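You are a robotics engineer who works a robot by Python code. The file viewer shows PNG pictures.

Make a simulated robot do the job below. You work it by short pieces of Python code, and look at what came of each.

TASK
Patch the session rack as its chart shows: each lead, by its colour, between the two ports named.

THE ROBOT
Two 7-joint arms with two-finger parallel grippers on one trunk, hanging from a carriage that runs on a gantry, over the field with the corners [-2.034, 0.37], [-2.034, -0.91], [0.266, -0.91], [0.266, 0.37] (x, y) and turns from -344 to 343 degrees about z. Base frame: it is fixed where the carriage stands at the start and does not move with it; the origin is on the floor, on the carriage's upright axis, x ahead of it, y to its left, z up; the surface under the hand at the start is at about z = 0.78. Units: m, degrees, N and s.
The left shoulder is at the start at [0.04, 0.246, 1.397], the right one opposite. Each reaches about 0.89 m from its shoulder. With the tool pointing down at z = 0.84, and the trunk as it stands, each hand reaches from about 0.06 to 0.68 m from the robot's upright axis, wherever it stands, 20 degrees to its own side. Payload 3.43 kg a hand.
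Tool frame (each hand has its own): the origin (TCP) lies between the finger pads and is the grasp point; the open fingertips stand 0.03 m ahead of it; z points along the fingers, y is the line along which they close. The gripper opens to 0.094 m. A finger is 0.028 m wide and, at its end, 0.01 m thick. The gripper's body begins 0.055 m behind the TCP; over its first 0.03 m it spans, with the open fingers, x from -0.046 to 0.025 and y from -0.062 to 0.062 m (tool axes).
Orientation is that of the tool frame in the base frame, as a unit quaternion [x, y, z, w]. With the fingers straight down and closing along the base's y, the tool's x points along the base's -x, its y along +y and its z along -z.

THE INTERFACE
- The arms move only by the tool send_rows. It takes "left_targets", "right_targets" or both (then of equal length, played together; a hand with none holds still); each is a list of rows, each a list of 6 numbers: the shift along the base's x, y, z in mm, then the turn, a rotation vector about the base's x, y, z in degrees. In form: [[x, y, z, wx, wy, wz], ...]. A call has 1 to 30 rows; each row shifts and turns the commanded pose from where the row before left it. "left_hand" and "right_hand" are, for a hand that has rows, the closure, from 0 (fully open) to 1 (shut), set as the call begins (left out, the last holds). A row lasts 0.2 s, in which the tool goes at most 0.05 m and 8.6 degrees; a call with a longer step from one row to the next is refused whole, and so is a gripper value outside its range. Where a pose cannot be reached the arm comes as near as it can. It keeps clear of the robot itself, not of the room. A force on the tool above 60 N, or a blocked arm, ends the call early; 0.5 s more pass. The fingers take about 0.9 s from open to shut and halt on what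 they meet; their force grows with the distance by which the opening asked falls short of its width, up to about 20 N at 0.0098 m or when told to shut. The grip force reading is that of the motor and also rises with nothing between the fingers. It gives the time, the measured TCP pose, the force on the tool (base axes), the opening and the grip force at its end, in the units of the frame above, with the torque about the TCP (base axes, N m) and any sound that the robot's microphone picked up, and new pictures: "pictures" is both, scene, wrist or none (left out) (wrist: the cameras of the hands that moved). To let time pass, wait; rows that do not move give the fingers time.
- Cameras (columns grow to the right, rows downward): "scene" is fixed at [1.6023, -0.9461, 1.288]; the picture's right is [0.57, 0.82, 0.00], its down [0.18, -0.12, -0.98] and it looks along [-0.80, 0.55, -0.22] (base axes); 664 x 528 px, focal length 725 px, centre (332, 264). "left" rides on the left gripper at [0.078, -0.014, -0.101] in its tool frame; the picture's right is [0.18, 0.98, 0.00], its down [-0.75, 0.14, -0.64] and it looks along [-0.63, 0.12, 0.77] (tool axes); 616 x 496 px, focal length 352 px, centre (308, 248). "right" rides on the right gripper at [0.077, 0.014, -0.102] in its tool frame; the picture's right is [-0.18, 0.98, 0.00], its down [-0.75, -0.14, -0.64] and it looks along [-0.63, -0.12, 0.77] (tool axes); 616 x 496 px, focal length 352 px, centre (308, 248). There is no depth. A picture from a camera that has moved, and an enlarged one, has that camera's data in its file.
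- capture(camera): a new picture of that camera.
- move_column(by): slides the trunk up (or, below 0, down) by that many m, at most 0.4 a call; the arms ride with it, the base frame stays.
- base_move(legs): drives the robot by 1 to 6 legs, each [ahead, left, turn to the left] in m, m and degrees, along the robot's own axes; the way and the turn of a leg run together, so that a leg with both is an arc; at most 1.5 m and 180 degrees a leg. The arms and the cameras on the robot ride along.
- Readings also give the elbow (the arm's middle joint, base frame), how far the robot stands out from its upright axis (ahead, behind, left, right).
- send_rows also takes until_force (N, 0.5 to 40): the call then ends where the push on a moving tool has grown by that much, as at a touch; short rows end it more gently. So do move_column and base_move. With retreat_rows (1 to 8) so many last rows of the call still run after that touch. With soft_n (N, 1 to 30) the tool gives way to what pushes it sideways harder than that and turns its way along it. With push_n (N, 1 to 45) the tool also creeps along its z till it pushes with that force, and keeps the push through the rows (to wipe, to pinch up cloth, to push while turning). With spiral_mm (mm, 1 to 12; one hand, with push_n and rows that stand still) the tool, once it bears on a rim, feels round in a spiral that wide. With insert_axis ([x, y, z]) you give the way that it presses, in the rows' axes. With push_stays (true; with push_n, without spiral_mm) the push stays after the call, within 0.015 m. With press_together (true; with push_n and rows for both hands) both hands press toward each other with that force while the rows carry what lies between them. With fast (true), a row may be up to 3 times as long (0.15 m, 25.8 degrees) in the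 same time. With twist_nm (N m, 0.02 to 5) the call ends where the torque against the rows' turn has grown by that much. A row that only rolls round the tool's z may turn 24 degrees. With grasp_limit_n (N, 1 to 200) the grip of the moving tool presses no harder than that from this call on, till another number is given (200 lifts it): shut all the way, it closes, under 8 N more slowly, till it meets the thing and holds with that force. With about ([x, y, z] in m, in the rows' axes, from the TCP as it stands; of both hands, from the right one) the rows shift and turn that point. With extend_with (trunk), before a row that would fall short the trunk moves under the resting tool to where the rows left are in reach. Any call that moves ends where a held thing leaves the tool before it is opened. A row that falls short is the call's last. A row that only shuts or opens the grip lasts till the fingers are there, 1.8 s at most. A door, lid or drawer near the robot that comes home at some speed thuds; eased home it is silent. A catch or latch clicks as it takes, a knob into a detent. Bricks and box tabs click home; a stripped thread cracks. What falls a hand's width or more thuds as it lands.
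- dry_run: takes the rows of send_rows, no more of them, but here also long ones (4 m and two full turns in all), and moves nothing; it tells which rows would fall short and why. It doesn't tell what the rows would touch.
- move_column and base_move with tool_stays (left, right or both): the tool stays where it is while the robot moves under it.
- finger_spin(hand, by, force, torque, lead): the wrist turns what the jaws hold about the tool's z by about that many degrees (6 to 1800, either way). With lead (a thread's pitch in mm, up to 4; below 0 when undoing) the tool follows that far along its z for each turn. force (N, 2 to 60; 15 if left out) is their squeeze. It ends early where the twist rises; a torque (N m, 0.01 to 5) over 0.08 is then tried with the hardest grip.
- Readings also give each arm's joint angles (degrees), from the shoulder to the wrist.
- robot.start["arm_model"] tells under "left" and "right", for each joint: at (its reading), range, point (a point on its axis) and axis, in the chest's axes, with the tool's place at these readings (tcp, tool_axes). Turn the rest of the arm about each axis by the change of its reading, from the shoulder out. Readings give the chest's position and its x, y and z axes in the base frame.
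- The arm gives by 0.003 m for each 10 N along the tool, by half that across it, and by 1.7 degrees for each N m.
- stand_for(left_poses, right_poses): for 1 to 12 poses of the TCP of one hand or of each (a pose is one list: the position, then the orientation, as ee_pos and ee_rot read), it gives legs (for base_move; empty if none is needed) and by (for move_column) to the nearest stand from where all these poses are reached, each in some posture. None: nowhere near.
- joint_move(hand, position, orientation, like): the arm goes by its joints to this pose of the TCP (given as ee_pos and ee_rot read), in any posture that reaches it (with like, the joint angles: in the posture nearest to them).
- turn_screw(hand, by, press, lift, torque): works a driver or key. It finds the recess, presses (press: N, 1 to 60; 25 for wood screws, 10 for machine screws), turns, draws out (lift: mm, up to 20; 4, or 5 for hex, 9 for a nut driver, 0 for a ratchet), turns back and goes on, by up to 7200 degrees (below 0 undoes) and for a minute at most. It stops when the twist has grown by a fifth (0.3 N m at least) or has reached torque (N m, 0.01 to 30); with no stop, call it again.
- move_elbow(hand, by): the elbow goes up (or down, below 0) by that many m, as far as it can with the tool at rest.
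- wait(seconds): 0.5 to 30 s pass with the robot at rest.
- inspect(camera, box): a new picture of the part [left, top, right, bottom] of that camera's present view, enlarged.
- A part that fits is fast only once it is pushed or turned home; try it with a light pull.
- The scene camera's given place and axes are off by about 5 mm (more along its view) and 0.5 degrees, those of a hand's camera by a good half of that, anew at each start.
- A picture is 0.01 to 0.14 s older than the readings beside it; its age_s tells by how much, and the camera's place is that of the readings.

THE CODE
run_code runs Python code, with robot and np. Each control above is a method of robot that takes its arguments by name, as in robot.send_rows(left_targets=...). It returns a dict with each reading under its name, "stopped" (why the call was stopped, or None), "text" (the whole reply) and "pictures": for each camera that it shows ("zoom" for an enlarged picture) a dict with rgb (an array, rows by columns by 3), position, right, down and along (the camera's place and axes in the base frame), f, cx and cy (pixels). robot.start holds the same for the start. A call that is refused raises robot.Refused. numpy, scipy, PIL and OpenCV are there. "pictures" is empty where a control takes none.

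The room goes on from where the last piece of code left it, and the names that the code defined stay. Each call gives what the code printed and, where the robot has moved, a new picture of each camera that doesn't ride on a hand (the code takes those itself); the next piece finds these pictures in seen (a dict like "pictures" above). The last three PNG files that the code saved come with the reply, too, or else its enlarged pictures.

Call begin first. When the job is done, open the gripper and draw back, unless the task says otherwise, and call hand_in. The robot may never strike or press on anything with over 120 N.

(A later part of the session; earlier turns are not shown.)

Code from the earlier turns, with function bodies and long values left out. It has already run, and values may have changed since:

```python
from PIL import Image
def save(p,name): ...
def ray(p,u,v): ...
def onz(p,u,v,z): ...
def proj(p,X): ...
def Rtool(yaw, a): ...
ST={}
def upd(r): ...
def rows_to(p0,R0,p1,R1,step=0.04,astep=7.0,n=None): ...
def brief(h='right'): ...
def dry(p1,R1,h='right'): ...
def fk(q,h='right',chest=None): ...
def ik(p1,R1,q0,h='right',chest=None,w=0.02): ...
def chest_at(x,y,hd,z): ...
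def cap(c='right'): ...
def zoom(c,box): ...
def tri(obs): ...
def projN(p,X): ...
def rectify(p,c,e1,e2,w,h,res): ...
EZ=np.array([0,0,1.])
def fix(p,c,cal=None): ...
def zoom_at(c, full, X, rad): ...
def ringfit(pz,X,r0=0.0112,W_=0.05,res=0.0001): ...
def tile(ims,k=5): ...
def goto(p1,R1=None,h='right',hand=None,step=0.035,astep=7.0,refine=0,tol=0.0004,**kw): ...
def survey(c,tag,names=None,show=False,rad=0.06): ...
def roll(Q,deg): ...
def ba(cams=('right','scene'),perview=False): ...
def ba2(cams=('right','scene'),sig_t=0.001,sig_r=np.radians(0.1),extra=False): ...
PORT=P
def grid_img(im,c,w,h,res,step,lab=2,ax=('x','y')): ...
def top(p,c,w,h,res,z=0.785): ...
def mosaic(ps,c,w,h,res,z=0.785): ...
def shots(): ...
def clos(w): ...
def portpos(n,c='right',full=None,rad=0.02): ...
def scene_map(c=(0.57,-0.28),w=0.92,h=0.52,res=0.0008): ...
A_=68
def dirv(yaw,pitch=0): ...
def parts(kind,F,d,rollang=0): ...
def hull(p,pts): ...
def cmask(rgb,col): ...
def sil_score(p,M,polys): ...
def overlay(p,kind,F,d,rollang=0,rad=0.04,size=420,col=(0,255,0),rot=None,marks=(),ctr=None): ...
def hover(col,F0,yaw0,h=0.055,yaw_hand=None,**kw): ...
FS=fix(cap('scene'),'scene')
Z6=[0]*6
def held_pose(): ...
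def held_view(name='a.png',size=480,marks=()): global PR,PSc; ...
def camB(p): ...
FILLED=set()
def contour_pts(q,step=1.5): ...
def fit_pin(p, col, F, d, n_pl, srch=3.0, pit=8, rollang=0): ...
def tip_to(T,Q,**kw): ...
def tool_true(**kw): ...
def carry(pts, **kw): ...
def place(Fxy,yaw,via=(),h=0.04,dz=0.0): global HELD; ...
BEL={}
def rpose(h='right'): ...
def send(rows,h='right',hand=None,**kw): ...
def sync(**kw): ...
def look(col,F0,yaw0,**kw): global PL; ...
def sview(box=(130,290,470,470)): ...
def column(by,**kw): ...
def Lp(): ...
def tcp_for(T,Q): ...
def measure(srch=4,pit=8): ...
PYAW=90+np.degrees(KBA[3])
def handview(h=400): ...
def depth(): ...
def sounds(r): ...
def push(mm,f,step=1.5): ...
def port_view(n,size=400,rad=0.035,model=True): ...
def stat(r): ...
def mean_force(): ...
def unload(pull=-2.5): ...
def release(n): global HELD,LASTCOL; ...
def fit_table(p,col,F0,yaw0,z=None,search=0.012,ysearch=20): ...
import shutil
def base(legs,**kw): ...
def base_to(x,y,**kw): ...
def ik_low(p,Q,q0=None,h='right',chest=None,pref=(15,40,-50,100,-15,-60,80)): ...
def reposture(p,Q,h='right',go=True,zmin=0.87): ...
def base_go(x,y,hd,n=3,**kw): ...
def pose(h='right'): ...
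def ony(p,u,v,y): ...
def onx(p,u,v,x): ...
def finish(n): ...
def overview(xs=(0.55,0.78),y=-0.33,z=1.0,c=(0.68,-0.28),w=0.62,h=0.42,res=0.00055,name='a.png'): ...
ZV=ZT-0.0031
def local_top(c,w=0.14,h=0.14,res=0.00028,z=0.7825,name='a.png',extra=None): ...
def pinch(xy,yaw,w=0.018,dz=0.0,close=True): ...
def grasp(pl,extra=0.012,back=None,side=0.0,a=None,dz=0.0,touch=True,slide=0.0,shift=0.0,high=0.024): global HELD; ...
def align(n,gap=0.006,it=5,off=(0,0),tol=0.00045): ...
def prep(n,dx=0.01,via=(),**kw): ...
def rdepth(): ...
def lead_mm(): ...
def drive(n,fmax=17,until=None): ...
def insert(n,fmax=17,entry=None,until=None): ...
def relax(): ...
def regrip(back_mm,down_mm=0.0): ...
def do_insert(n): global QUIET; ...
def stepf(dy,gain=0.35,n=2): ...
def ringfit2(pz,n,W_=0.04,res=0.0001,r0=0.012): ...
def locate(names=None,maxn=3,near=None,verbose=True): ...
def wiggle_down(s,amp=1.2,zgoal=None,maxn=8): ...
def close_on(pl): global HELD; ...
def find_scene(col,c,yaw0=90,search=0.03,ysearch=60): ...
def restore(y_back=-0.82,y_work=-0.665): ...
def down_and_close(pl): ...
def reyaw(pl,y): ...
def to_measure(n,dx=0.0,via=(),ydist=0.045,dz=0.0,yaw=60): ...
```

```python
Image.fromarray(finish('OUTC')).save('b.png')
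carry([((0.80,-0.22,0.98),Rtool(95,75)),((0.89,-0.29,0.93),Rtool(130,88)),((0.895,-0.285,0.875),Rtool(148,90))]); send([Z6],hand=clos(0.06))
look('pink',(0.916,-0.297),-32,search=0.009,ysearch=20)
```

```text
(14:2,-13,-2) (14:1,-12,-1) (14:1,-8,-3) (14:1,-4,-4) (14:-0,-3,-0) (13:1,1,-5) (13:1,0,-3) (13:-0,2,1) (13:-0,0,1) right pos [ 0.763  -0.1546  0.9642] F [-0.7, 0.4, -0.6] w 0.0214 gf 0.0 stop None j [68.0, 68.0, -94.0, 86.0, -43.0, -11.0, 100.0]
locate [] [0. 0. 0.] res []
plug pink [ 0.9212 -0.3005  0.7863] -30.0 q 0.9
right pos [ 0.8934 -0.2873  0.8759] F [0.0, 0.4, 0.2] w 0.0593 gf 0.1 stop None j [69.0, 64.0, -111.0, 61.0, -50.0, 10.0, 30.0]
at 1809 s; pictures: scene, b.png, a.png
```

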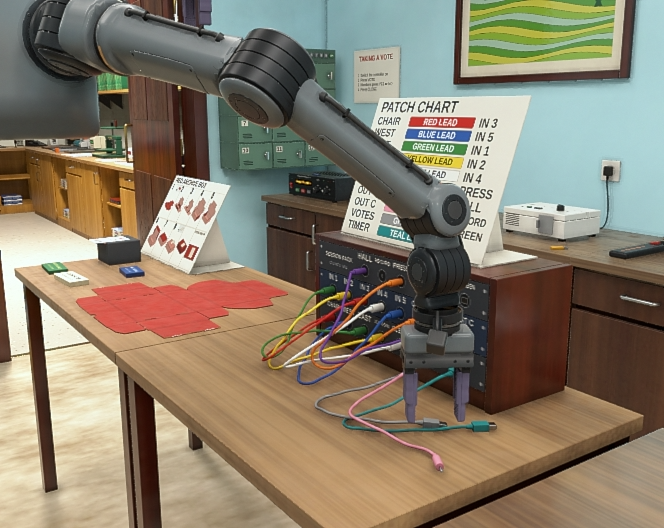

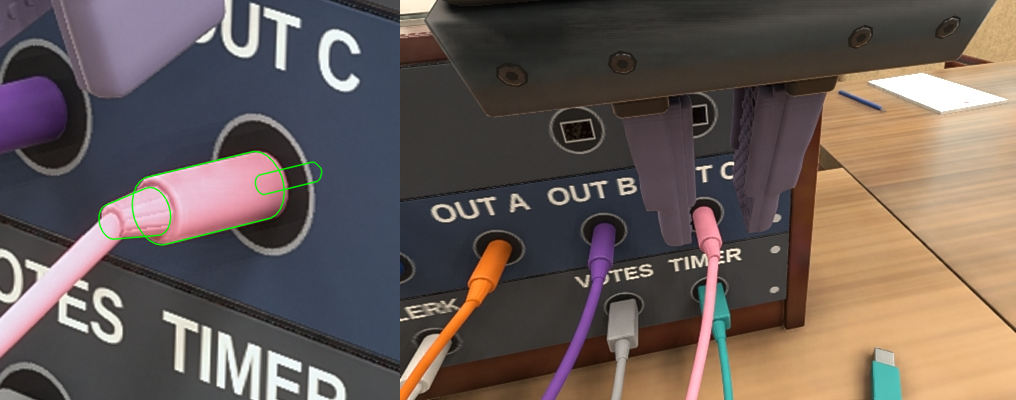

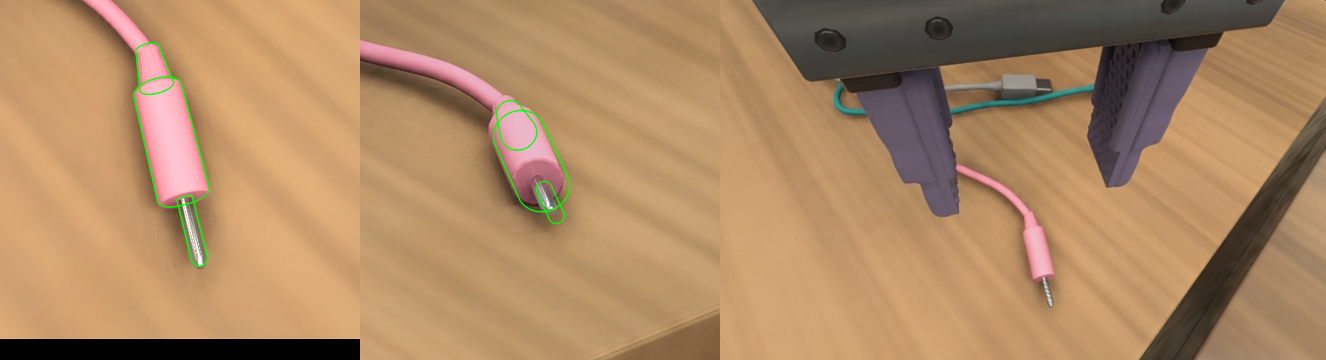

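```python
base_to(0.262,-0.62); BEL.clear()
c=PL['F']-dirv(PL['yaw'])*0.014
pinch(c[:2],PL['yaw']+180,w=0.024)
if 0.009<ST['right_gripper_width']<0.012:
    carry([((c[0],c[1],ZV+0.012),Rtool(155,90)),((0.905,-0.265,ZV+0.012),Rtool(210,90)),((0.89,-0.24,ZV+0.008),Rtool(245,90))],step=0.01)
    r=send([[0,0,-1,0,0,0]]*11,until_force=2.0)
    brief(); send([[0,0,0.5,0,0,0]]); send([Z6]*3,hand=clos(0.02)); send([[0,0,8,0,0,0]]*2+[[0,-5,20,0,0,0]]*4)
    carry([((0.89,-0.28,0.92),Rtool(150,85)),((0.88,-0.28,0.90),Rtool(60,A_))])
    F,yw=find_scene('pink',(0.897,-0.23),yaw0=45,search=0.02,ysearch=45)
    hover('pink',F[:2],yw,h=0.05,yaw_hand=max(yw,35))
```

```text
base [0.2619, -0.6194, 85.5] None
touch z 0.8098 True
right pos [ 0.9088 -0.2941  0.8103] F [0.5, 0.4, -0.1] w 0.0106 gf 19.9 stop None j [58.0, 62.0, -111.0, 55.0, -40.0, 13.0, 28.0]
right pos [ 0.8901 -0.2398  0.8115] F [-0.1, -0.2, 0.7] w 0.0106 gf 19.8 stop stopped in row 9 (right hand): the force on the tool changed by as much as was asked; the commanded pose now lies on the row's line, as far along as the tool got j [66.0, 53.0, -127.0, 49.0, -35.0, 20.0, -57.0]
scene fit pink [ 0.896 -0.191  0.786] 22 0.57
locate [] [0. 0. 0.] res []
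plug pink [ 0.9004 -0.1908  0.7863] 21.1 q 0.88
right pos [ 0.8704 -0.2083  0.8633] F [-0.7, -0.3, 0.1] w 0.0595 gf 0.0 stop None j [56.0, 66.0, -96.0, 76.0, -39.0, -23.0, 147.0]
at 1836 s; pictures: scene, a.png
```

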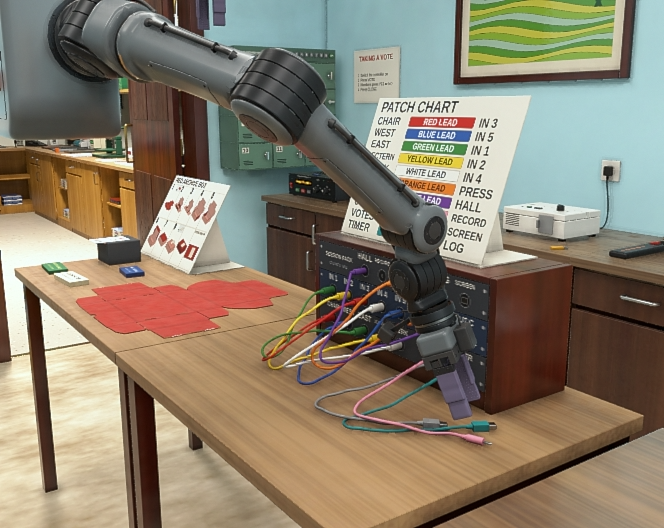

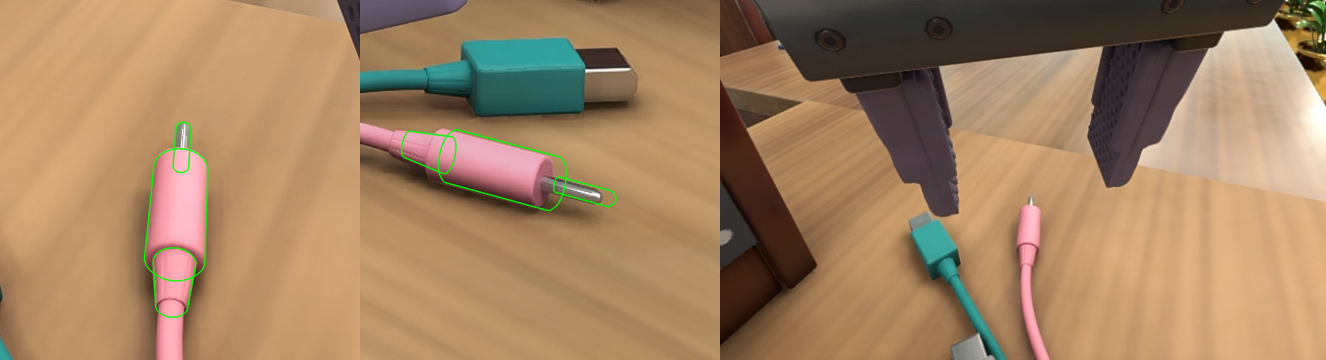

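```python
pl=reyaw(PL,27); pl['F']=pl['F']-dirv(21)*0.002
if grasp(pl,extra=0.012):
    if 0.0098<ST['right_gripper_width']<0.0115:
        p,Q=pose()
        to_measure('LOG',dx=0.04,via=[(p+[0,-0.005,0.05],Rtool(40,A_)),((0.83,-0.22,0.96),Rtool(60,A_))],ydist=0.05); i1=measure()
        Image.fromarray(np.hstack([i1,handview()])).save('a.png')
```

```text
touch z 0.8129 True
right pos [ 0.8738 -0.2024  0.8134] F [0.0, 0.2, 0.7] w 0.011 gf 20.1 stop None j [52.0, 58.0, -96.0, 62.0, -37.0, -20.0, 153.0]
right pos [ 0.7234 -0.1894  0.9894] F [-0.9, -0.1, -0.3] w 0.011 gf 20.2 stop None j [66.0, 72.0, -90.0, 107.0, -57.0, -32.0, 143.0]
locate ['LOG', 'OUTB', 'OUTA'] [ 1.49 -0.89 -0.44] res [(90, 0.04, -0.12), (66, 0.06, 0.12), (66, 0.01, 0.72)]
in hand: shift [-0.75 -0.7  -0.78] score 1.43 tilt 67.7 face ahead of finger/box mm 2.3 4.9
at 1848 s; pictures: scene, a.png
```

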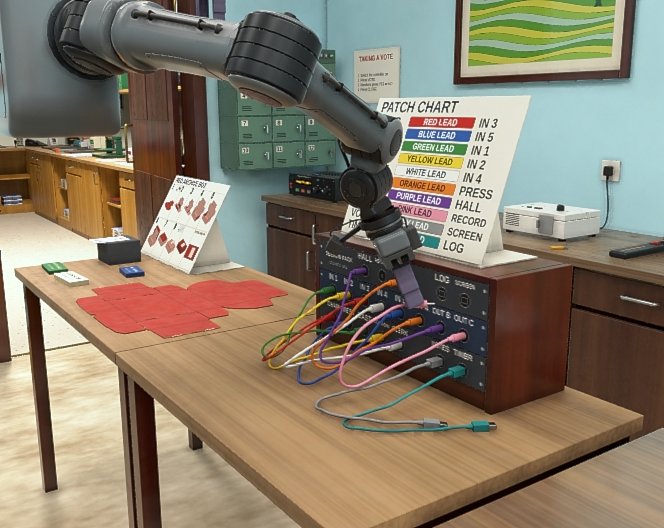

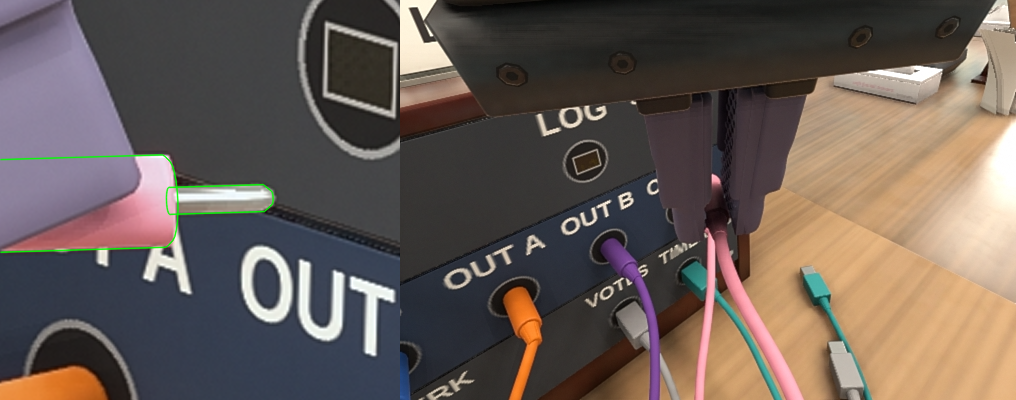

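```python
send([[0,0,15,0,0,0]]*2); base_to(0.262,-0.66); BEL.clear()
Q=Rtool(PYAW,HELD['a'])
carry([((0.71,-0.25,1.06),Rtool(80,A_)),((0.63,-0.26,1.09),Rtool(100,A_)),((0.55,-0.24,1.07),Rtool(100,A_)),(tcp_for(PORT['RECORD']+[0,-0.035,0.018],Q),Q)],step=0.015); brief()
i2=align('RECORD'); brief(); print(ST['right_elbow']); Image.fromarray(np.hstack([i2,handview()])).save('a.png')
def trim(n,it=5,tol=0.00045):
    for i in range(it):
        p,Qt,C=sync(maxn=3,near=PORT[n],verbose=False); e=PORT[n]-(p+Qt.apply(HELD['Ft']+HELD['dt']*Lp())); print((e*1000).round(2),len(C['used']))
        if abs(e[0])<tol and abs(e[2])<tol: break
        send([[np.clip(e[0]*1000*0.5,-0.5,0.5),0,np.clip(e[2]*1000*0.5,-0.4,0.4),0,0,0],Z6])
trim('RECORD')
```

```text
base [0.2594, -0.6584, 85.7] None
right pos [ 0.5362 -0.1792  1.0085] F [0.7, 0.4, -0.5] w 0.011 gf 19.4 stop None j [68.0, 52.0, -86.0, 108.0, -64.0, -33.0, 133.0]
locate ['HALL', 'IN3', 'IN5'] [-0.26 -0.78 -1.01] res [(64, 0.01, 0.19), (54, 0.06, 0.74), (66, 0.08, 0.18)]
 tip err mm [0.57 0.95 0.09] rot [-0.09  0.21  0.18] 3
 tip err mm [0.48 1.12 0.06] rot [-0.08  0.22  0.19] 3
 tip err mm [-1.11  0.82  0.05] rot [-0.05  0.15  0.1 ] 3
 tip err mm [0.31 1.05 0.18] rot [-0.05  0.11  0.25] 3
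right pos [ 0.5363 -0.1515  0.9901] F [-0.3, 0.0, -0.1] w 0.011 gf 20.4 stop None j [68.0, 48.0, -88.0, 101.0, -60.0, -32.0, 129.0]
[0.7601, -0.4276, 1.3022]
[0.32 7.06 0.08] 4
at 1858 s; pictures: scene, a.png
```

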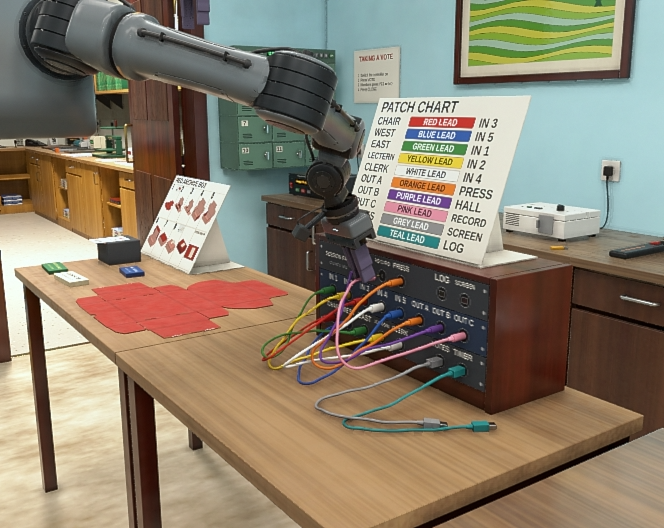

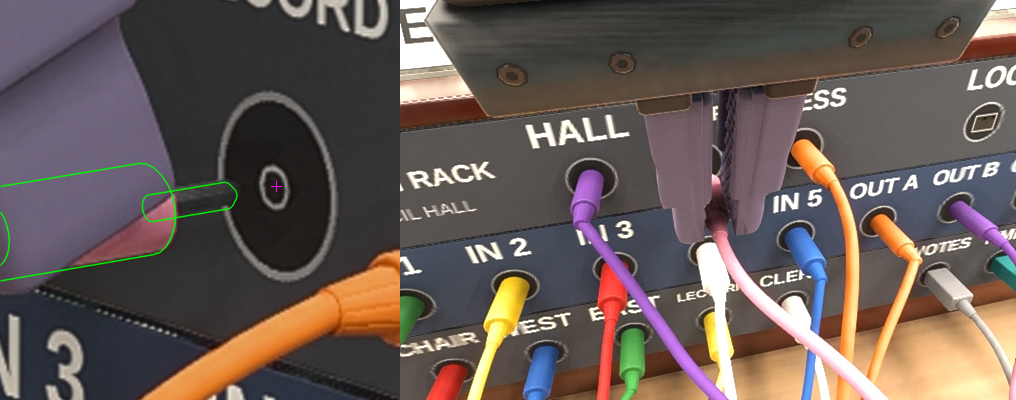

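```python
ok=do_insert('RECORD'); print(ok)
if ok:
    shutil.copy('a.png','b.png')
    carry([((0.58,-0.24,1.06),Rtool(90,A_)),((0.78,-0.27,1.03),Rtool(80,A_)),((0.86,-0.24,0.95),Rtool(70,A_))])
    base_to(0.262,-0.62); BEL.clear()
    hover('teal',(0.866,-0.145),66,h=0.05,search=0.012,ysearch=20)
```

```text
push 11.2 depth 4.1 F [-1.0, -2.0, -0.3] M [-0.03, 0.02, 0.02] stop False []
(5:-1,-3,-1) (8:0,-3,-1) (9:-0,-6,1) (9:0,-9,2) (9:0,-12,1) (9:0,-13,0) (10:1,-14,1) (11:0,-16,1) (14:-0,-14,1) heard: snap snapped True depth 13.1 of 13.5
(15:-0,-9,-2) (15:0,-4,-2) (15:1,-1,-2) (15:1,-0,-1) (15:1,3,-2) (15:0,-1,2) right pos [ 0.5387 -0.1563  1.0257] F [-0.7, -0.1, 0.1] w 0.0219 gf 0.1 stop None j [71.0, 50.0, -86.0, 105.0, -66.0, -30.0, 133.0]
True
base [0.2638, -0.6221, 85.8] None
locate ['TIMER'] [-1.47  0.54  0.26] res [(58, 0.02, 0.37)]
plug teal [ 0.8647 -0.1463  0.7863] 59.5 q 0.84
right pos [ 0.8503 -0.1758  0.8621] F [-0.4, 0.4, 0.9] w 0.0599 gf 0.0 stop None j [52.0, 65.0, -91.0, 73.0, -31.0, -13.0, 112.0]
at 1888 s; pictures: scene, b.png, a.png
```

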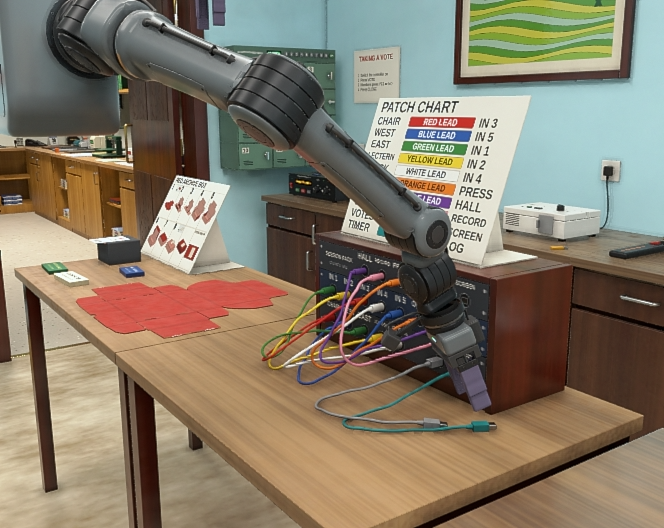

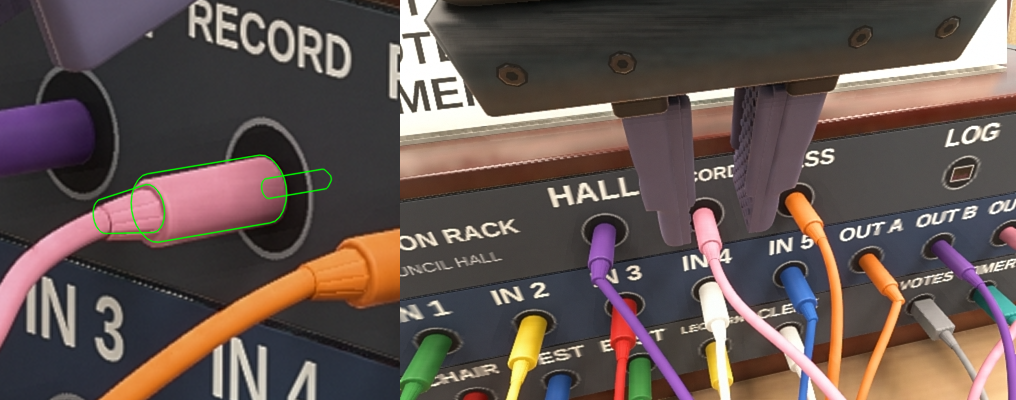

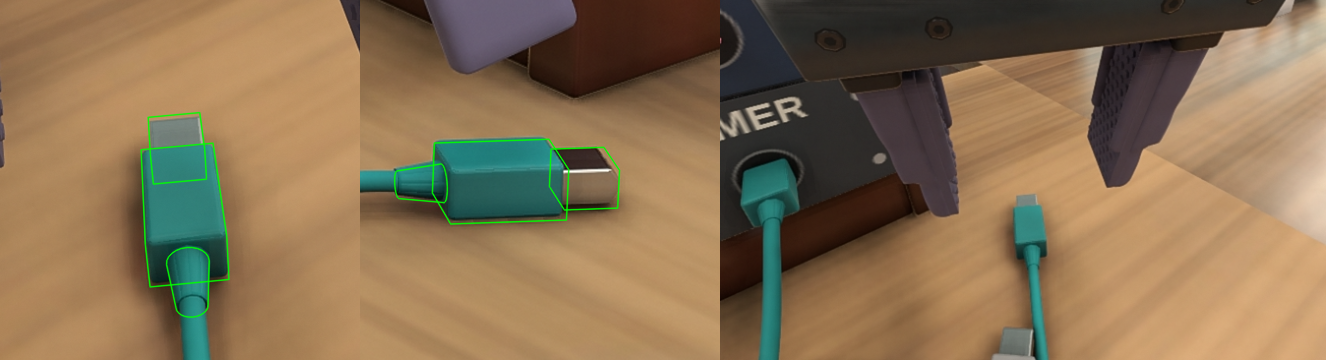

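```python
if grasp(reyaw(PL,63),extra=0.010):
    send([[2,-2,6,0,0,0]]*2)
    place((0.925,-0.18),45,h=0.012)
    hover('grey',(0.812,-0.2),55,h=0.06,yaw_hand=70,search=0.02,ysearch=25)
```

```text
touch z 0.8127 True
right pos [ 0.8516 -0.17    0.8134] F [0.3, 0.2, -0.4] w 0.0151 gf 19.5 stop None j [49.0, 58.0, -93.0, 61.0, -26.0, -11.0, 114.0]
right pos [ 0.9074 -0.1983  0.8137] F [-1.4, -0.6, 1.1] w 0.0151 gf 19.8 stop stopped in row 7 (right hand): the force on the tool changed by as much as was asked; the commanded pose now lies on the row's line, as far along as the tool got j [46.0, 59.0, -88.0, 57.0, -30.0, -13.0, 127.0]
locate ['VOTES'] [1.39 0.23 0.49] res [(49, 0.02, -0.15)]
plug grey [ 0.8384 -0.2033  0.7863] 50.7 q 0.61
right pos [ 0.8006 -0.2304  0.8744] F [0.3, 0.2, 0.0] w 0.0601 gf 0.2 stop None j [48.0, 74.0, -91.0, 91.0, -29.0, -21.0, 113.0]
at 1904 s; pictures: scene, a.png
```

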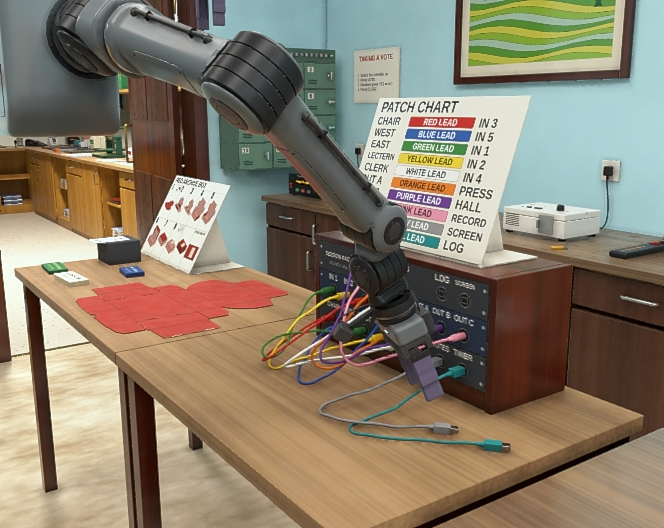

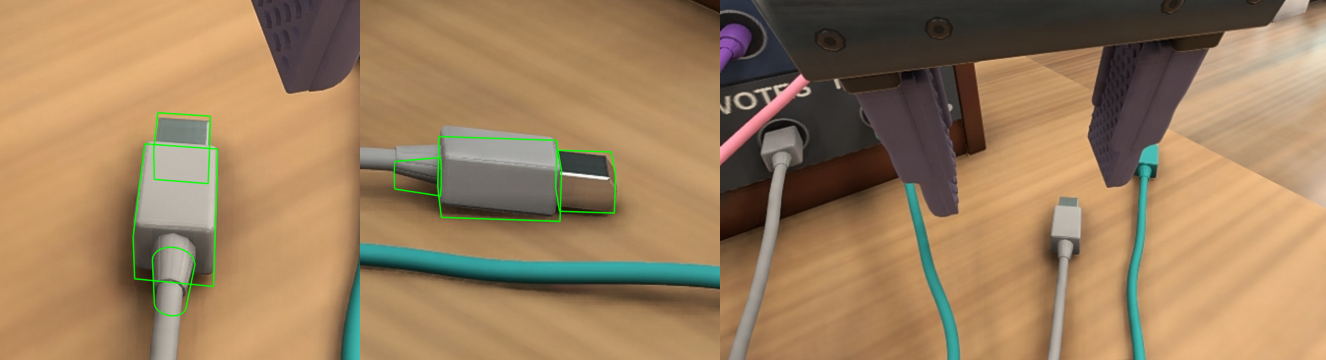

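```python
pl=dict(PL); pl['F']=PL['F']-dirv(PL['yaw'])*0.0015
if grasp(pl,extra=0.010):
    if 0.0138<ST['right_gripper_width']<0.016:
        p,Q=pose()
        prep('SCREEN',dx=0.025,via=[(p+[0.005,0,0.05],Q),((0.82,-0.21,0.97),Rtool(60,A_))],ydist=0.05); trim('SCREEN')
```

```text
touch z 0.8129 True
right pos [ 0.8203 -0.2253  0.8134] F [0.3, -0.3, -0.1] w 0.0154 gf 20.1 stop None j [43.0, 64.0, -88.0, 77.0, -28.0, -24.0, 128.0]
right pos [ 0.7651 -0.1883  0.9903] F [0.6, 0.3, -0.7] w 0.0154 gf 19.8 stop None j [58.0, 74.0, -80.0, 102.0, -56.0, -29.0, 136.0]
locate ['SCREEN', 'LOG'] [ 0.28  0.11 -1.57] res [(90, 0.07, -0.04), (90, 0.08, 0.08)]
in hand: shift [ 0.91  0.6  -5.9 ] score 0.88 tilt 62.3 face ahead of finger/box mm 4.1 15.3
locate ['LOG', 'OUTB', 'TIMER'] [ 0.14  0.61 -0.27] res [(90, 0.11, -0.12), (65, 0.07, -0.07), (44, 0.21, 1.16)]
 tip err mm [ 2.15 -0.87 -0.59] rot [-0.28 -0.14 -0.46] 3
 tip err mm [ 0.91 -0.15  0.95] rot [ 0.08 -0.33  0.12] 3
 tip err mm [ 0.26 -0.92 -0.13] rot [ 0.07 -0.45  0.12] 3
right pos [ 0.7593 -0.1514  0.9861] F [-0.3, -0.2, 0.0] w 0.0154 gf 19.8 stop None j [56.0, 76.0, -80.0, 97.0, -40.0, -16.0, 98.0]
[ 0.24  5.   -0.1 ] 4
at 1917 s; pictures: scene, a.png
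```

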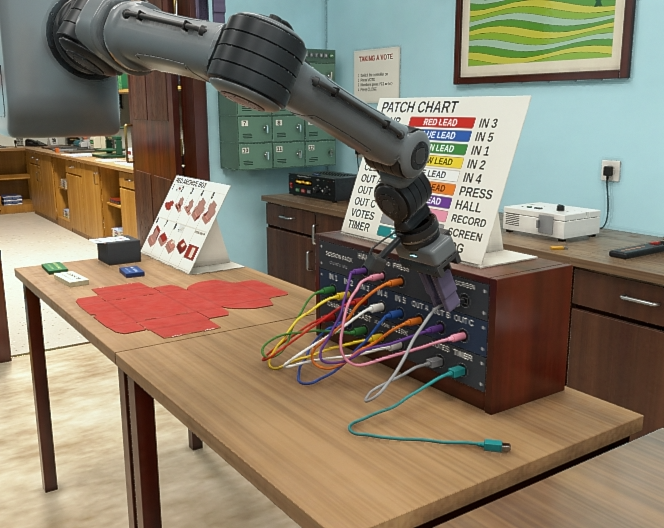

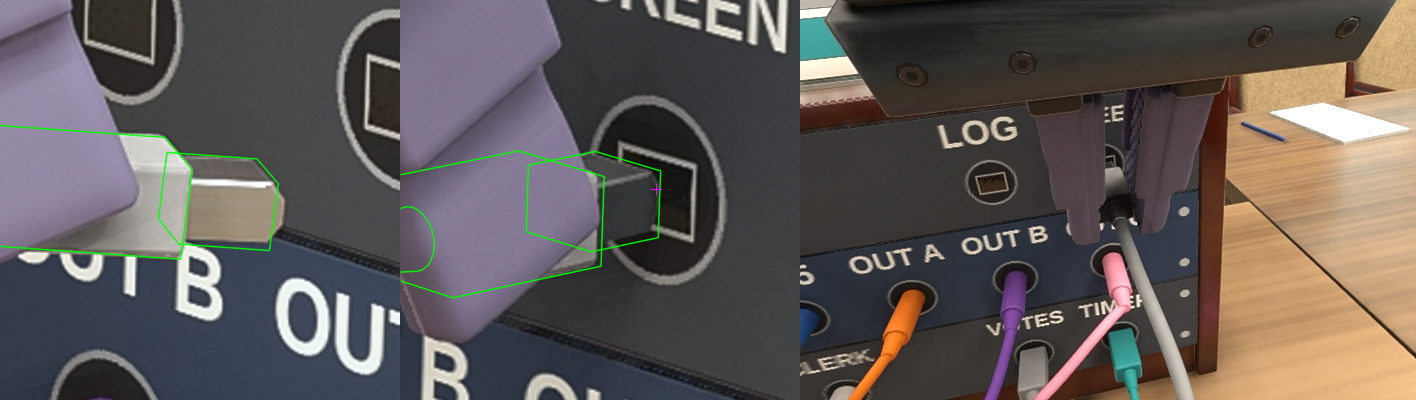

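```python
send([[0,-10,0,0,0,0]]*2)
Q=Rtool(58,64.5); carry([(tcp_for(PORT['SCREEN']+[0.025,-0.05,0],Q),Q)],step=0.015)
p,Q,C=sync(maxn=2,near=PORT['SCREEN'])
mid=HELD['Ft']+HELD['dt']*0.004
ims=[]; ps=fix(zoom_at('scene',FS,p+Q.apply(mid),0.04),'scene')
for a in (62.3,64.6,66.5):
    dt=np.array([-np.sin(np.radians(a)),0,np.cos(np.radians(a))]); Ft=mid-dt*0.004
    ims.append(overlay(ps,'s',p+Q.apply(Ft),Q.apply(dt),size=480,rad=0.028,ctr=p+Q.apply(Ft-dt*0.01)))
Image.fromarray(np.hstack(ims)).save('a.png')
```

```text
locate ['SCREEN', 'LOG'] [ 0.83 -1.77  0.16] res [(90, 0.03, -0.13), (90, 0.03, -0.02)]
at 1920 s; pictures: scene, a.png
```

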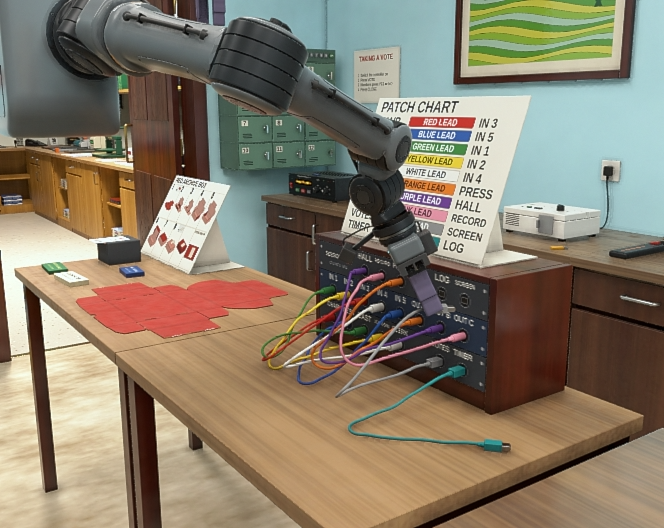

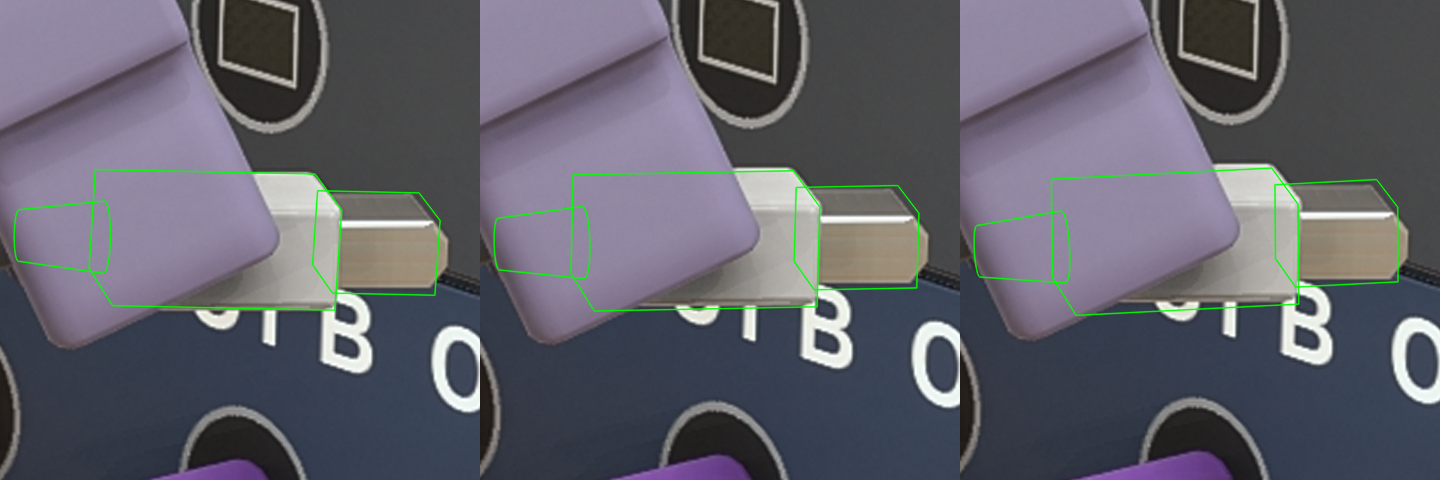

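```python
a=64.0; dt=np.array([-np.sin(np.radians(a)),0,np.cos(np.radians(a))]); up=Q.inv().apply(EZ)*[1,0,1]
HELD['dt']=dt; HELD['Ft']=mid-dt*0.004+up*0.00025; HELD['a']=a
i2=align('SCREEN'); trim('SCREEN'); Image.fromarray(i2).save('b.png')
print(do_insert('SCREEN'))
```

```text
locate ['LOG', 'OUTB', 'OUTA'] [-1.03 -1.01 -1.13] res [(90, 0.06, -0.05), (65, 0.07, -0.03), (65, 0.09, 0.23)]
 tip err mm [ 2.35 -0.47 -0.28] rot [-0.25  0.11 -0.06] 3
 tip err mm [ 0.78 -0.8   0.32] rot [-0.12  0.24 -0.01] 3
 tip err mm [-0.06 -0.56  0.43] rot [-0.13  0.16  0.  ] 3
[-0.06  5.41  0.45] 4
 push 9.0 depth 3.6 F [-0.2, -2.5, 0.7] M [-0.01, 0.0, 0.03] stop False []
(3:1,-4,0) (5:-0,-6,1) (6:-1,-7,1) (7:0,-11,2) (8:0,-12,2) (10:0,-9,-2) heard: snap (12:0,-10,0) (12:-1,-12,2) snapped True depth 11.7 of 12.0
(12:0,-8,-1) (12:1,-3,-3) (12:1,-2,-5) (12:-0,1,-4) (12:-1,3,-1) (12:-1,-1,3) right pos [ 0.7619 -0.159   1.0231] F [-0.2, 0.1, -0.2] w 0.0261 gf 0.1 stop None j [58.0, 78.0, -77.0, 101.0, -47.0, -16.0, 100.0]
True
at 1944 s; pictures: scene, b.png, a.png
```

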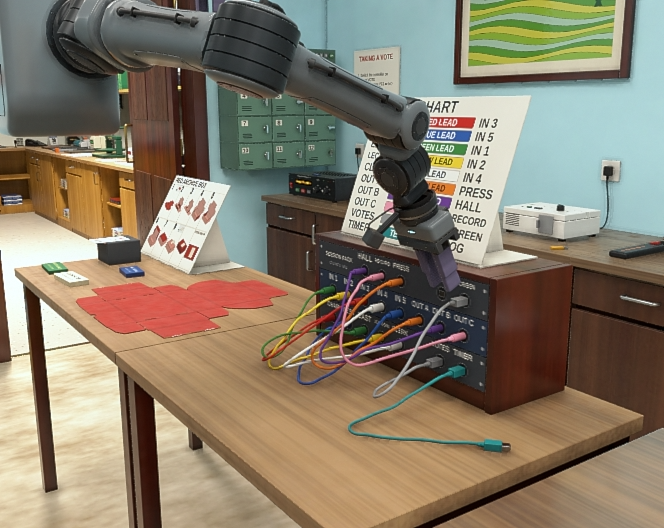

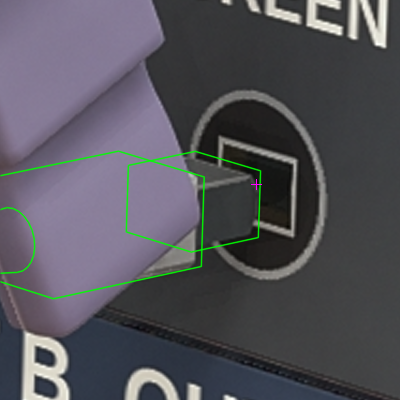

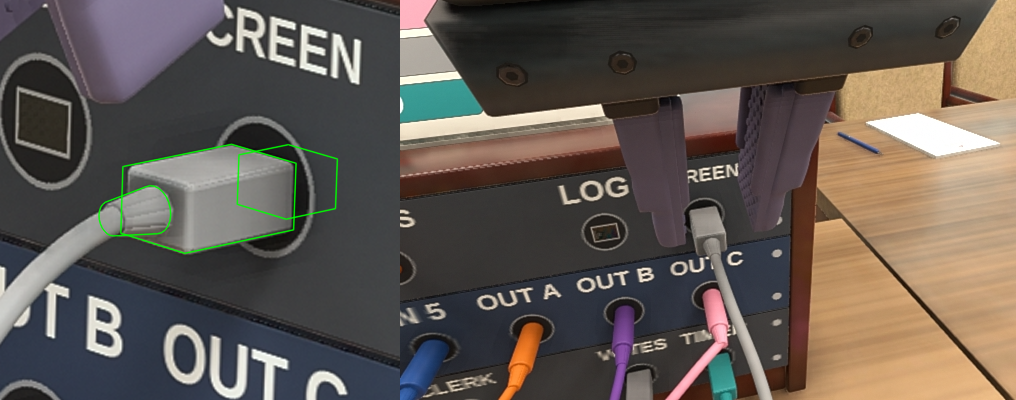

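```python
carry([((0.82,-0.21,1.03),Rtool(80,A_)),((0.90,-0.22,0.95),Rtool(55,A_))])
hover('teal',(0.925,-0.18),43,h=0.05,search=0.012,ysearch=20)
```

```text
locate [] [0. 0. 0.] res []
plug teal [ 0.9278 -0.1811  0.7863] 40.1 q 0.83
right pos [ 0.9032 -0.2001  0.8649] F [0.7, 0.7, -0.4] w 0.0599 gf 0.1 stop None j [47.0, 66.0, -82.0, 68.0, -37.0, -18.0, 129.0]
at 1947 s; pictures: scene, a.png
```

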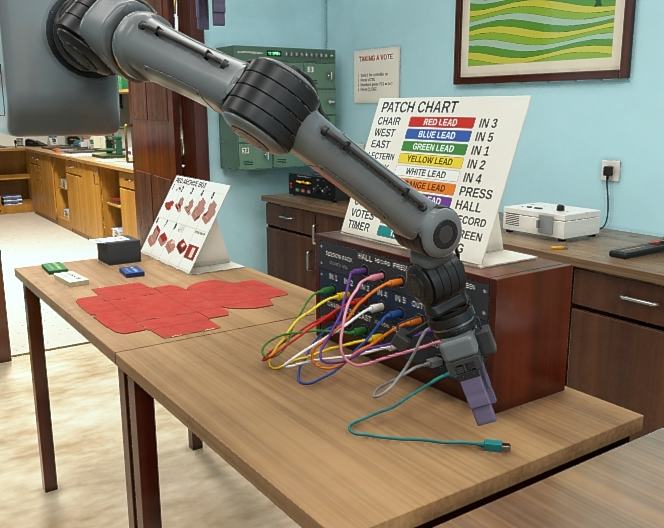

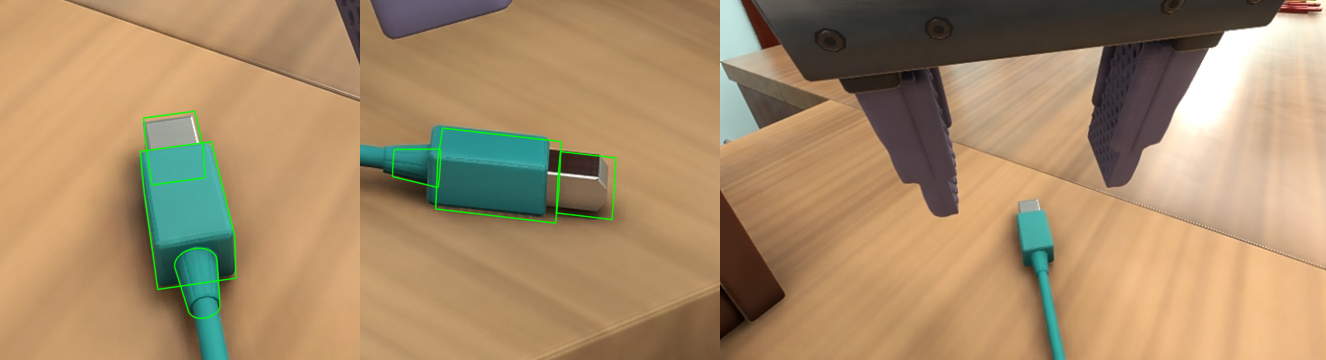

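```python
pl=dict(PL); pl['F']=PL['F']-dirv(PL['yaw'])*0.0025
if grasp(pl,extra=0.012):
    if 0.0138<ST['right_gripper_width']<0.016:
        p,Q=pose()
        to_measure('SCREEN',dx=0.04,dz=0.035,via=[(p+[0,0,0.05],Q),((0.86,-0.22,0.99),Rtool(60,A_))],ydist=0.06,yaw=64); i1=measure(pit=4)
        F,d=held_pose(); ps=fix(zoom_at('scene',FS,F,0.04),'scene')
        Image.fromarray(np.hstack([i1,overlay(ps,'s',F,d,size=400,rad=0.028,ctr=F-d*0.01),handview()])).save('a.png')
```

```text
touch z 0.813 True
right pos [ 0.9052 -0.2001  0.8134] F [0.3, -0.6, 0.2] w 0.0148 gf 20.2 stop None j [43.0, 59.0, -82.0, 58.0, -33.0, -17.0, 129.0]
right pos [ 0.7822 -0.1995  1.0252] F [-0.1, 0.4, -0.7] w 0.0148 gf 20.1 stop None j [54.0, 79.0, -70.0, 106.0, -60.0, -25.0, 131.0]
locate ['LOG', 'SCREEN', 'OUTC'] [-1.15 -0.98 -0.75] res [(90, 0.06, -0.16), (57, 0.06, 0.76), (66, 0.05, 0.29)]
in hand: shift [ 1.21  1.07 -2.71] score 0.98 tilt 65.6 face ahead of finger/box mm 4.2 10.3
at 1959 s; pictures: scene, a.png
```

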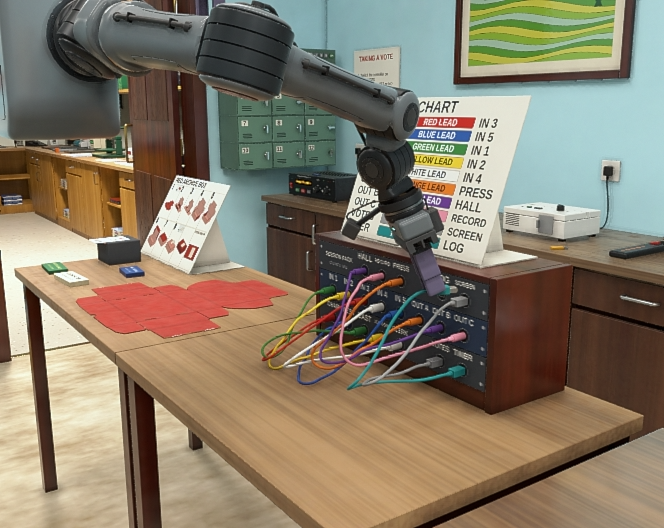

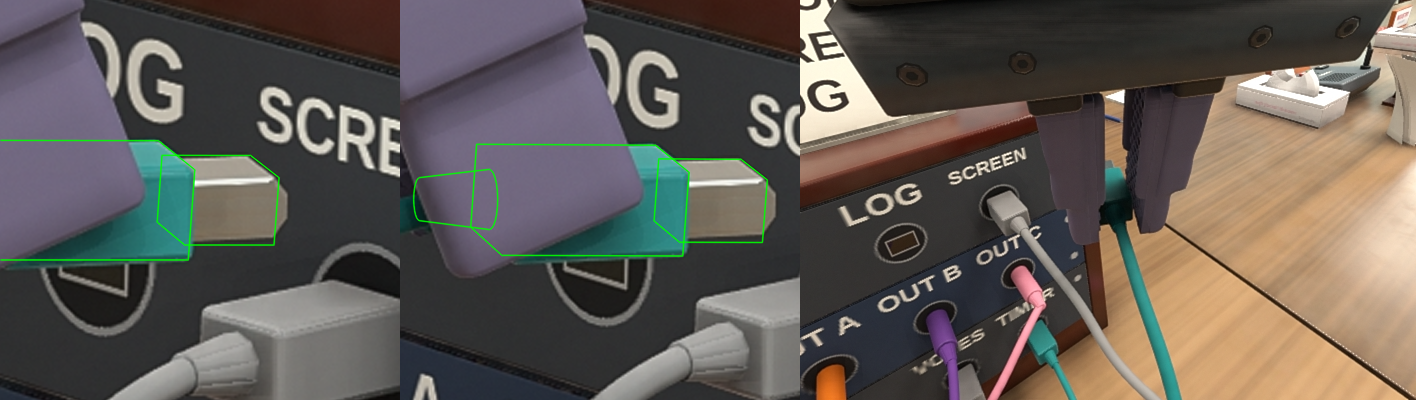

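```python
p,Q=pose(); mid=HELD['Ft']+HELD['dt']*0.003
a=68.2; dt=np.array([-np.sin(np.radians(a)),0,np.cos(np.radians(a))])
HELD['dt']=dt; HELD['Ft']=mid-dt*0.003; HELD['a']=a
F,d=held_pose(); i1=overlay(ps,'s',F,d,size=400,rad=0.028,ctr=F-d*0.01)
Q=Rtool(PYAW,a)
carry([((0.77,-0.205,1.05),Rtool(80,A_)),((0.705,-0.20,1.05),Q),(tcp_for(PORT['LOG']+[0,-0.03,0.015],Q),Q)],step=0.012); brief()
i2=align('LOG'); trim('LOG'); brief(); Image.fromarray(np.hstack([i1,i2,handview()])).save('a.png')
```

```text
right pos [ 0.7041 -0.1743  1.004 ] F [-0.7, 0.3, 0.2] w 0.0148 gf 19.7 stop None j [57.0, 74.0, -76.0, 107.0, -54.0, -22.0, 109.0]
locate ['OUTA', 'OUTC', 'PRESS'] [-1.15  0.21 -1.4 ] res [(65, 0.03, 0.37), (66, 0.07, 0.21), (65, 0.02, -0.11)]
 tip err mm [1.37 0.57 0.33] rot [ 0.17  0.05 -0.17] 3
 tip err mm [0.99 0.93 0.1 ] rot [ 0.14  0.06 -0.16] 3
 tip err mm [-0.52  0.8   0.19] rot [-0.04  0.03 -0.21] 3
 tip err mm [-0.5   0.86  0.26] rot [-0.03  0.04 -0.2 ] 3
 tip err mm [-0.45  0.81  0.24] rot [-0.03  0.04 -0.21] 3
[-0.45  6.84  0.23] 5
[-0.43  6.83  0.22] 5
right pos [ 0.7044 -0.1511  0.9886] F [-0.4, 0.1, 0.2] w 0.0148 gf 19.7 stop None j [57.0, 70.0, -76.0, 100.0, -54.0, -21.0, 106.0]
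at 1965 s; pictures: scene, a.png
```

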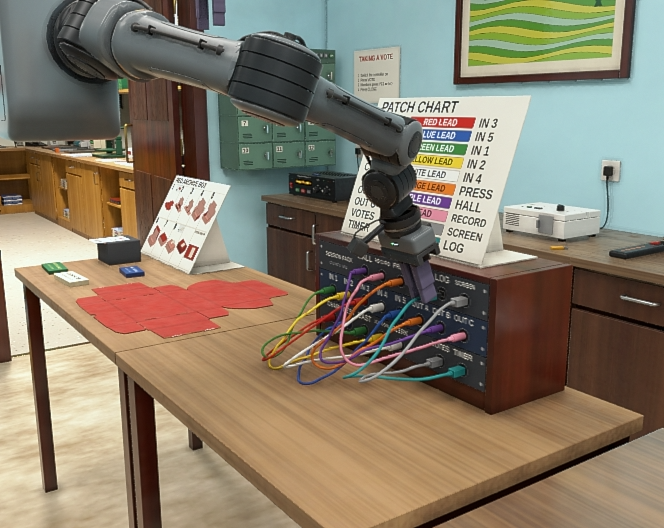

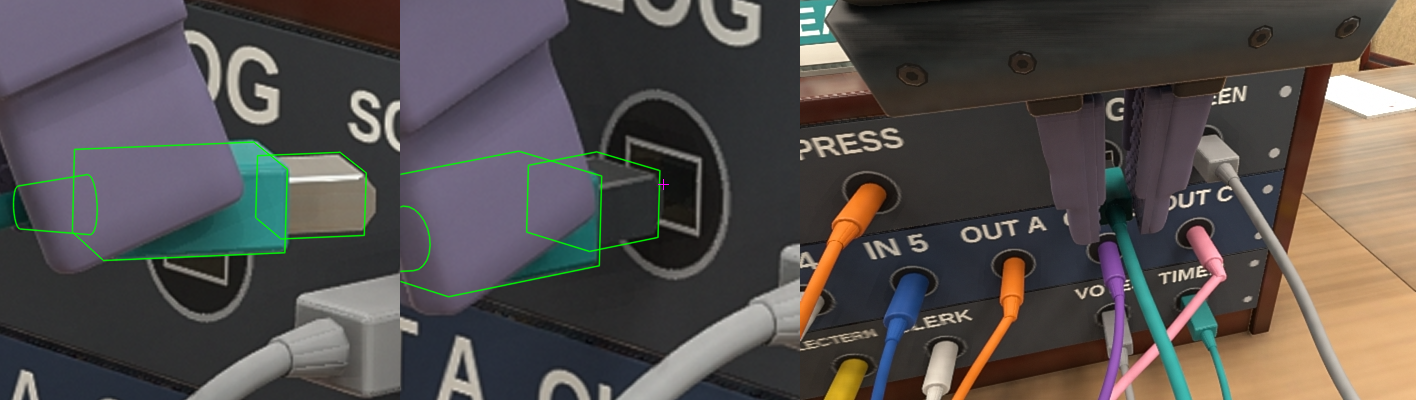

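```python
print(do_insert('LOG')); print(len(FILLED))
```

```text
push 10.5 depth 0.0 F [0.2, 0.0, -0.6] M [0.01, 0.0, -0.01] stop True []
RIM
False
19
at 1967 s; pictures: scene, a.png
```

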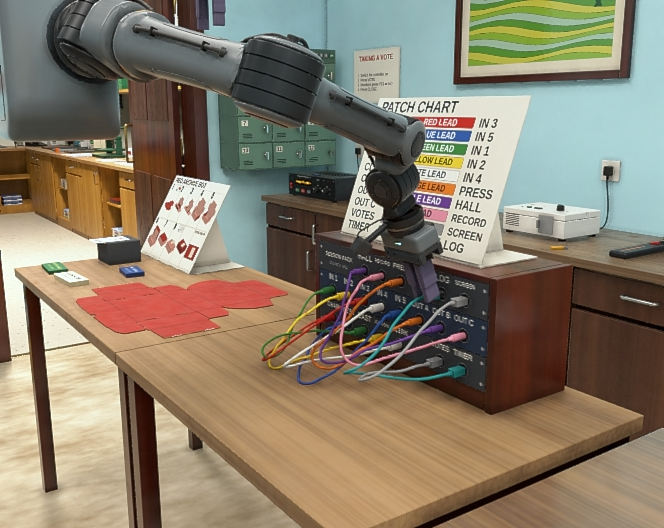

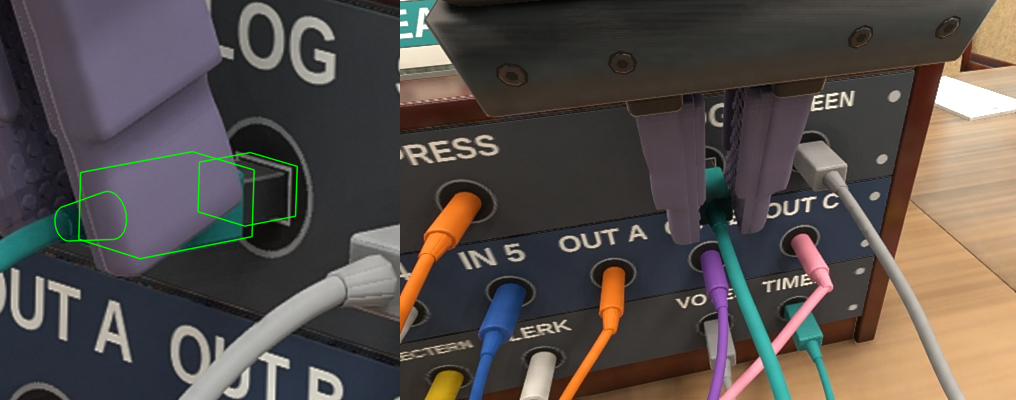

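```python
p,Qt,C=sync(maxn=3,near=PORT['LOG']); e=PORT['LOG']-(p+Qt.apply(HELD['Ft']+HELD['dt']*Lp())); print((e*1000).round(2), mean_force())
Image.fromarray(np.hstack([port_view('LOG',size=560,rad=0.022),port_view('LOG',size=560,rad=0.022,model=False)])).save('a.png')
```

```text
locate ['OUTA', 'OUTC', 'PRESS', 'VOTES', 'IN5'] [-0.6  -0.31 -1.03] res [(65, 0.02, 0.43), (65, 0.04, 0.05), (65, 0.1, 0.09), (52, 0.08, 0.16), (66, 0.01, 0.24)]
[-0.14 -0.3   0.01] [0.12 0.11 0.28]
at 1967 s; pictures: a.png
```

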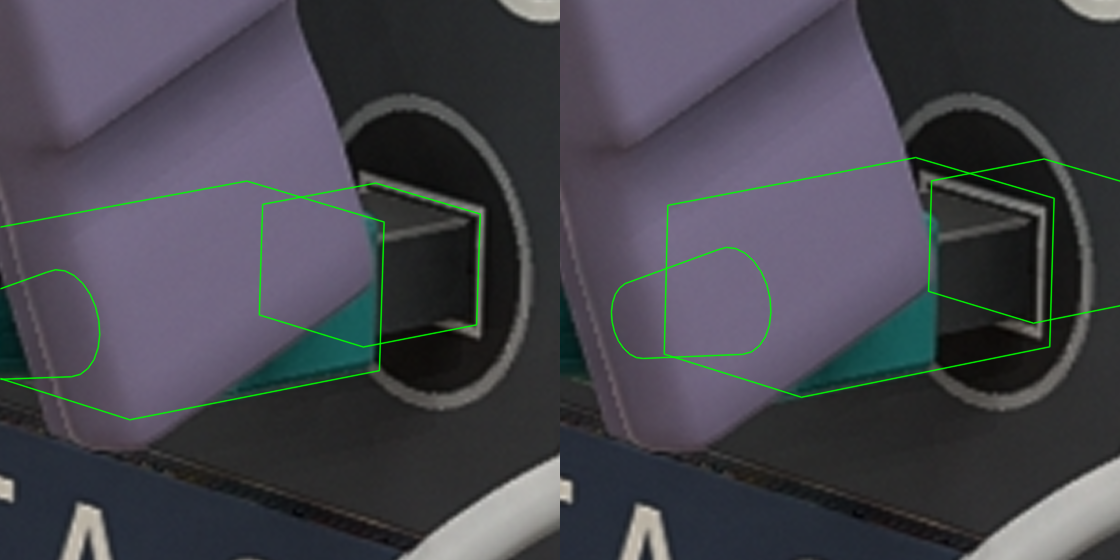

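```python
ok=drive('LOG',fmax=15); print(ok)
if ok: Image.fromarray(finish('LOG')).save('a.png')
else: Image.fromarray(np.hstack([port_view('LOG'),handview()])).save('a.png')
```

```text
(1:1,-2,1) (2:1,-5,2) (5:0,-3,-0) (6:-0,-7,2) (6:0,-9,1) (7:-0,-11,2) (10:0,-9,-1) heard: snap (11:0,-10,1) (11:-1,-12,2) snapped True depth 11.4 of 12.0
True
(11:0,-7,-2) (11:2,-2,-6) (11:2,-2,-5) (11:-0,1,-4) (12:-1,1,-1) (12:-1,3,-1) (12:1,2,-1) right pos [ 0.7049 -0.1577  1.0262] F [-0.3, -0.1, 0.2] w 0.0258 gf 0.0 stop None j [59.0, 72.0, -73.0, 105.0, -59.0, -20.0, 110.0]
at 1988 s; pictures: scene, a.png
```

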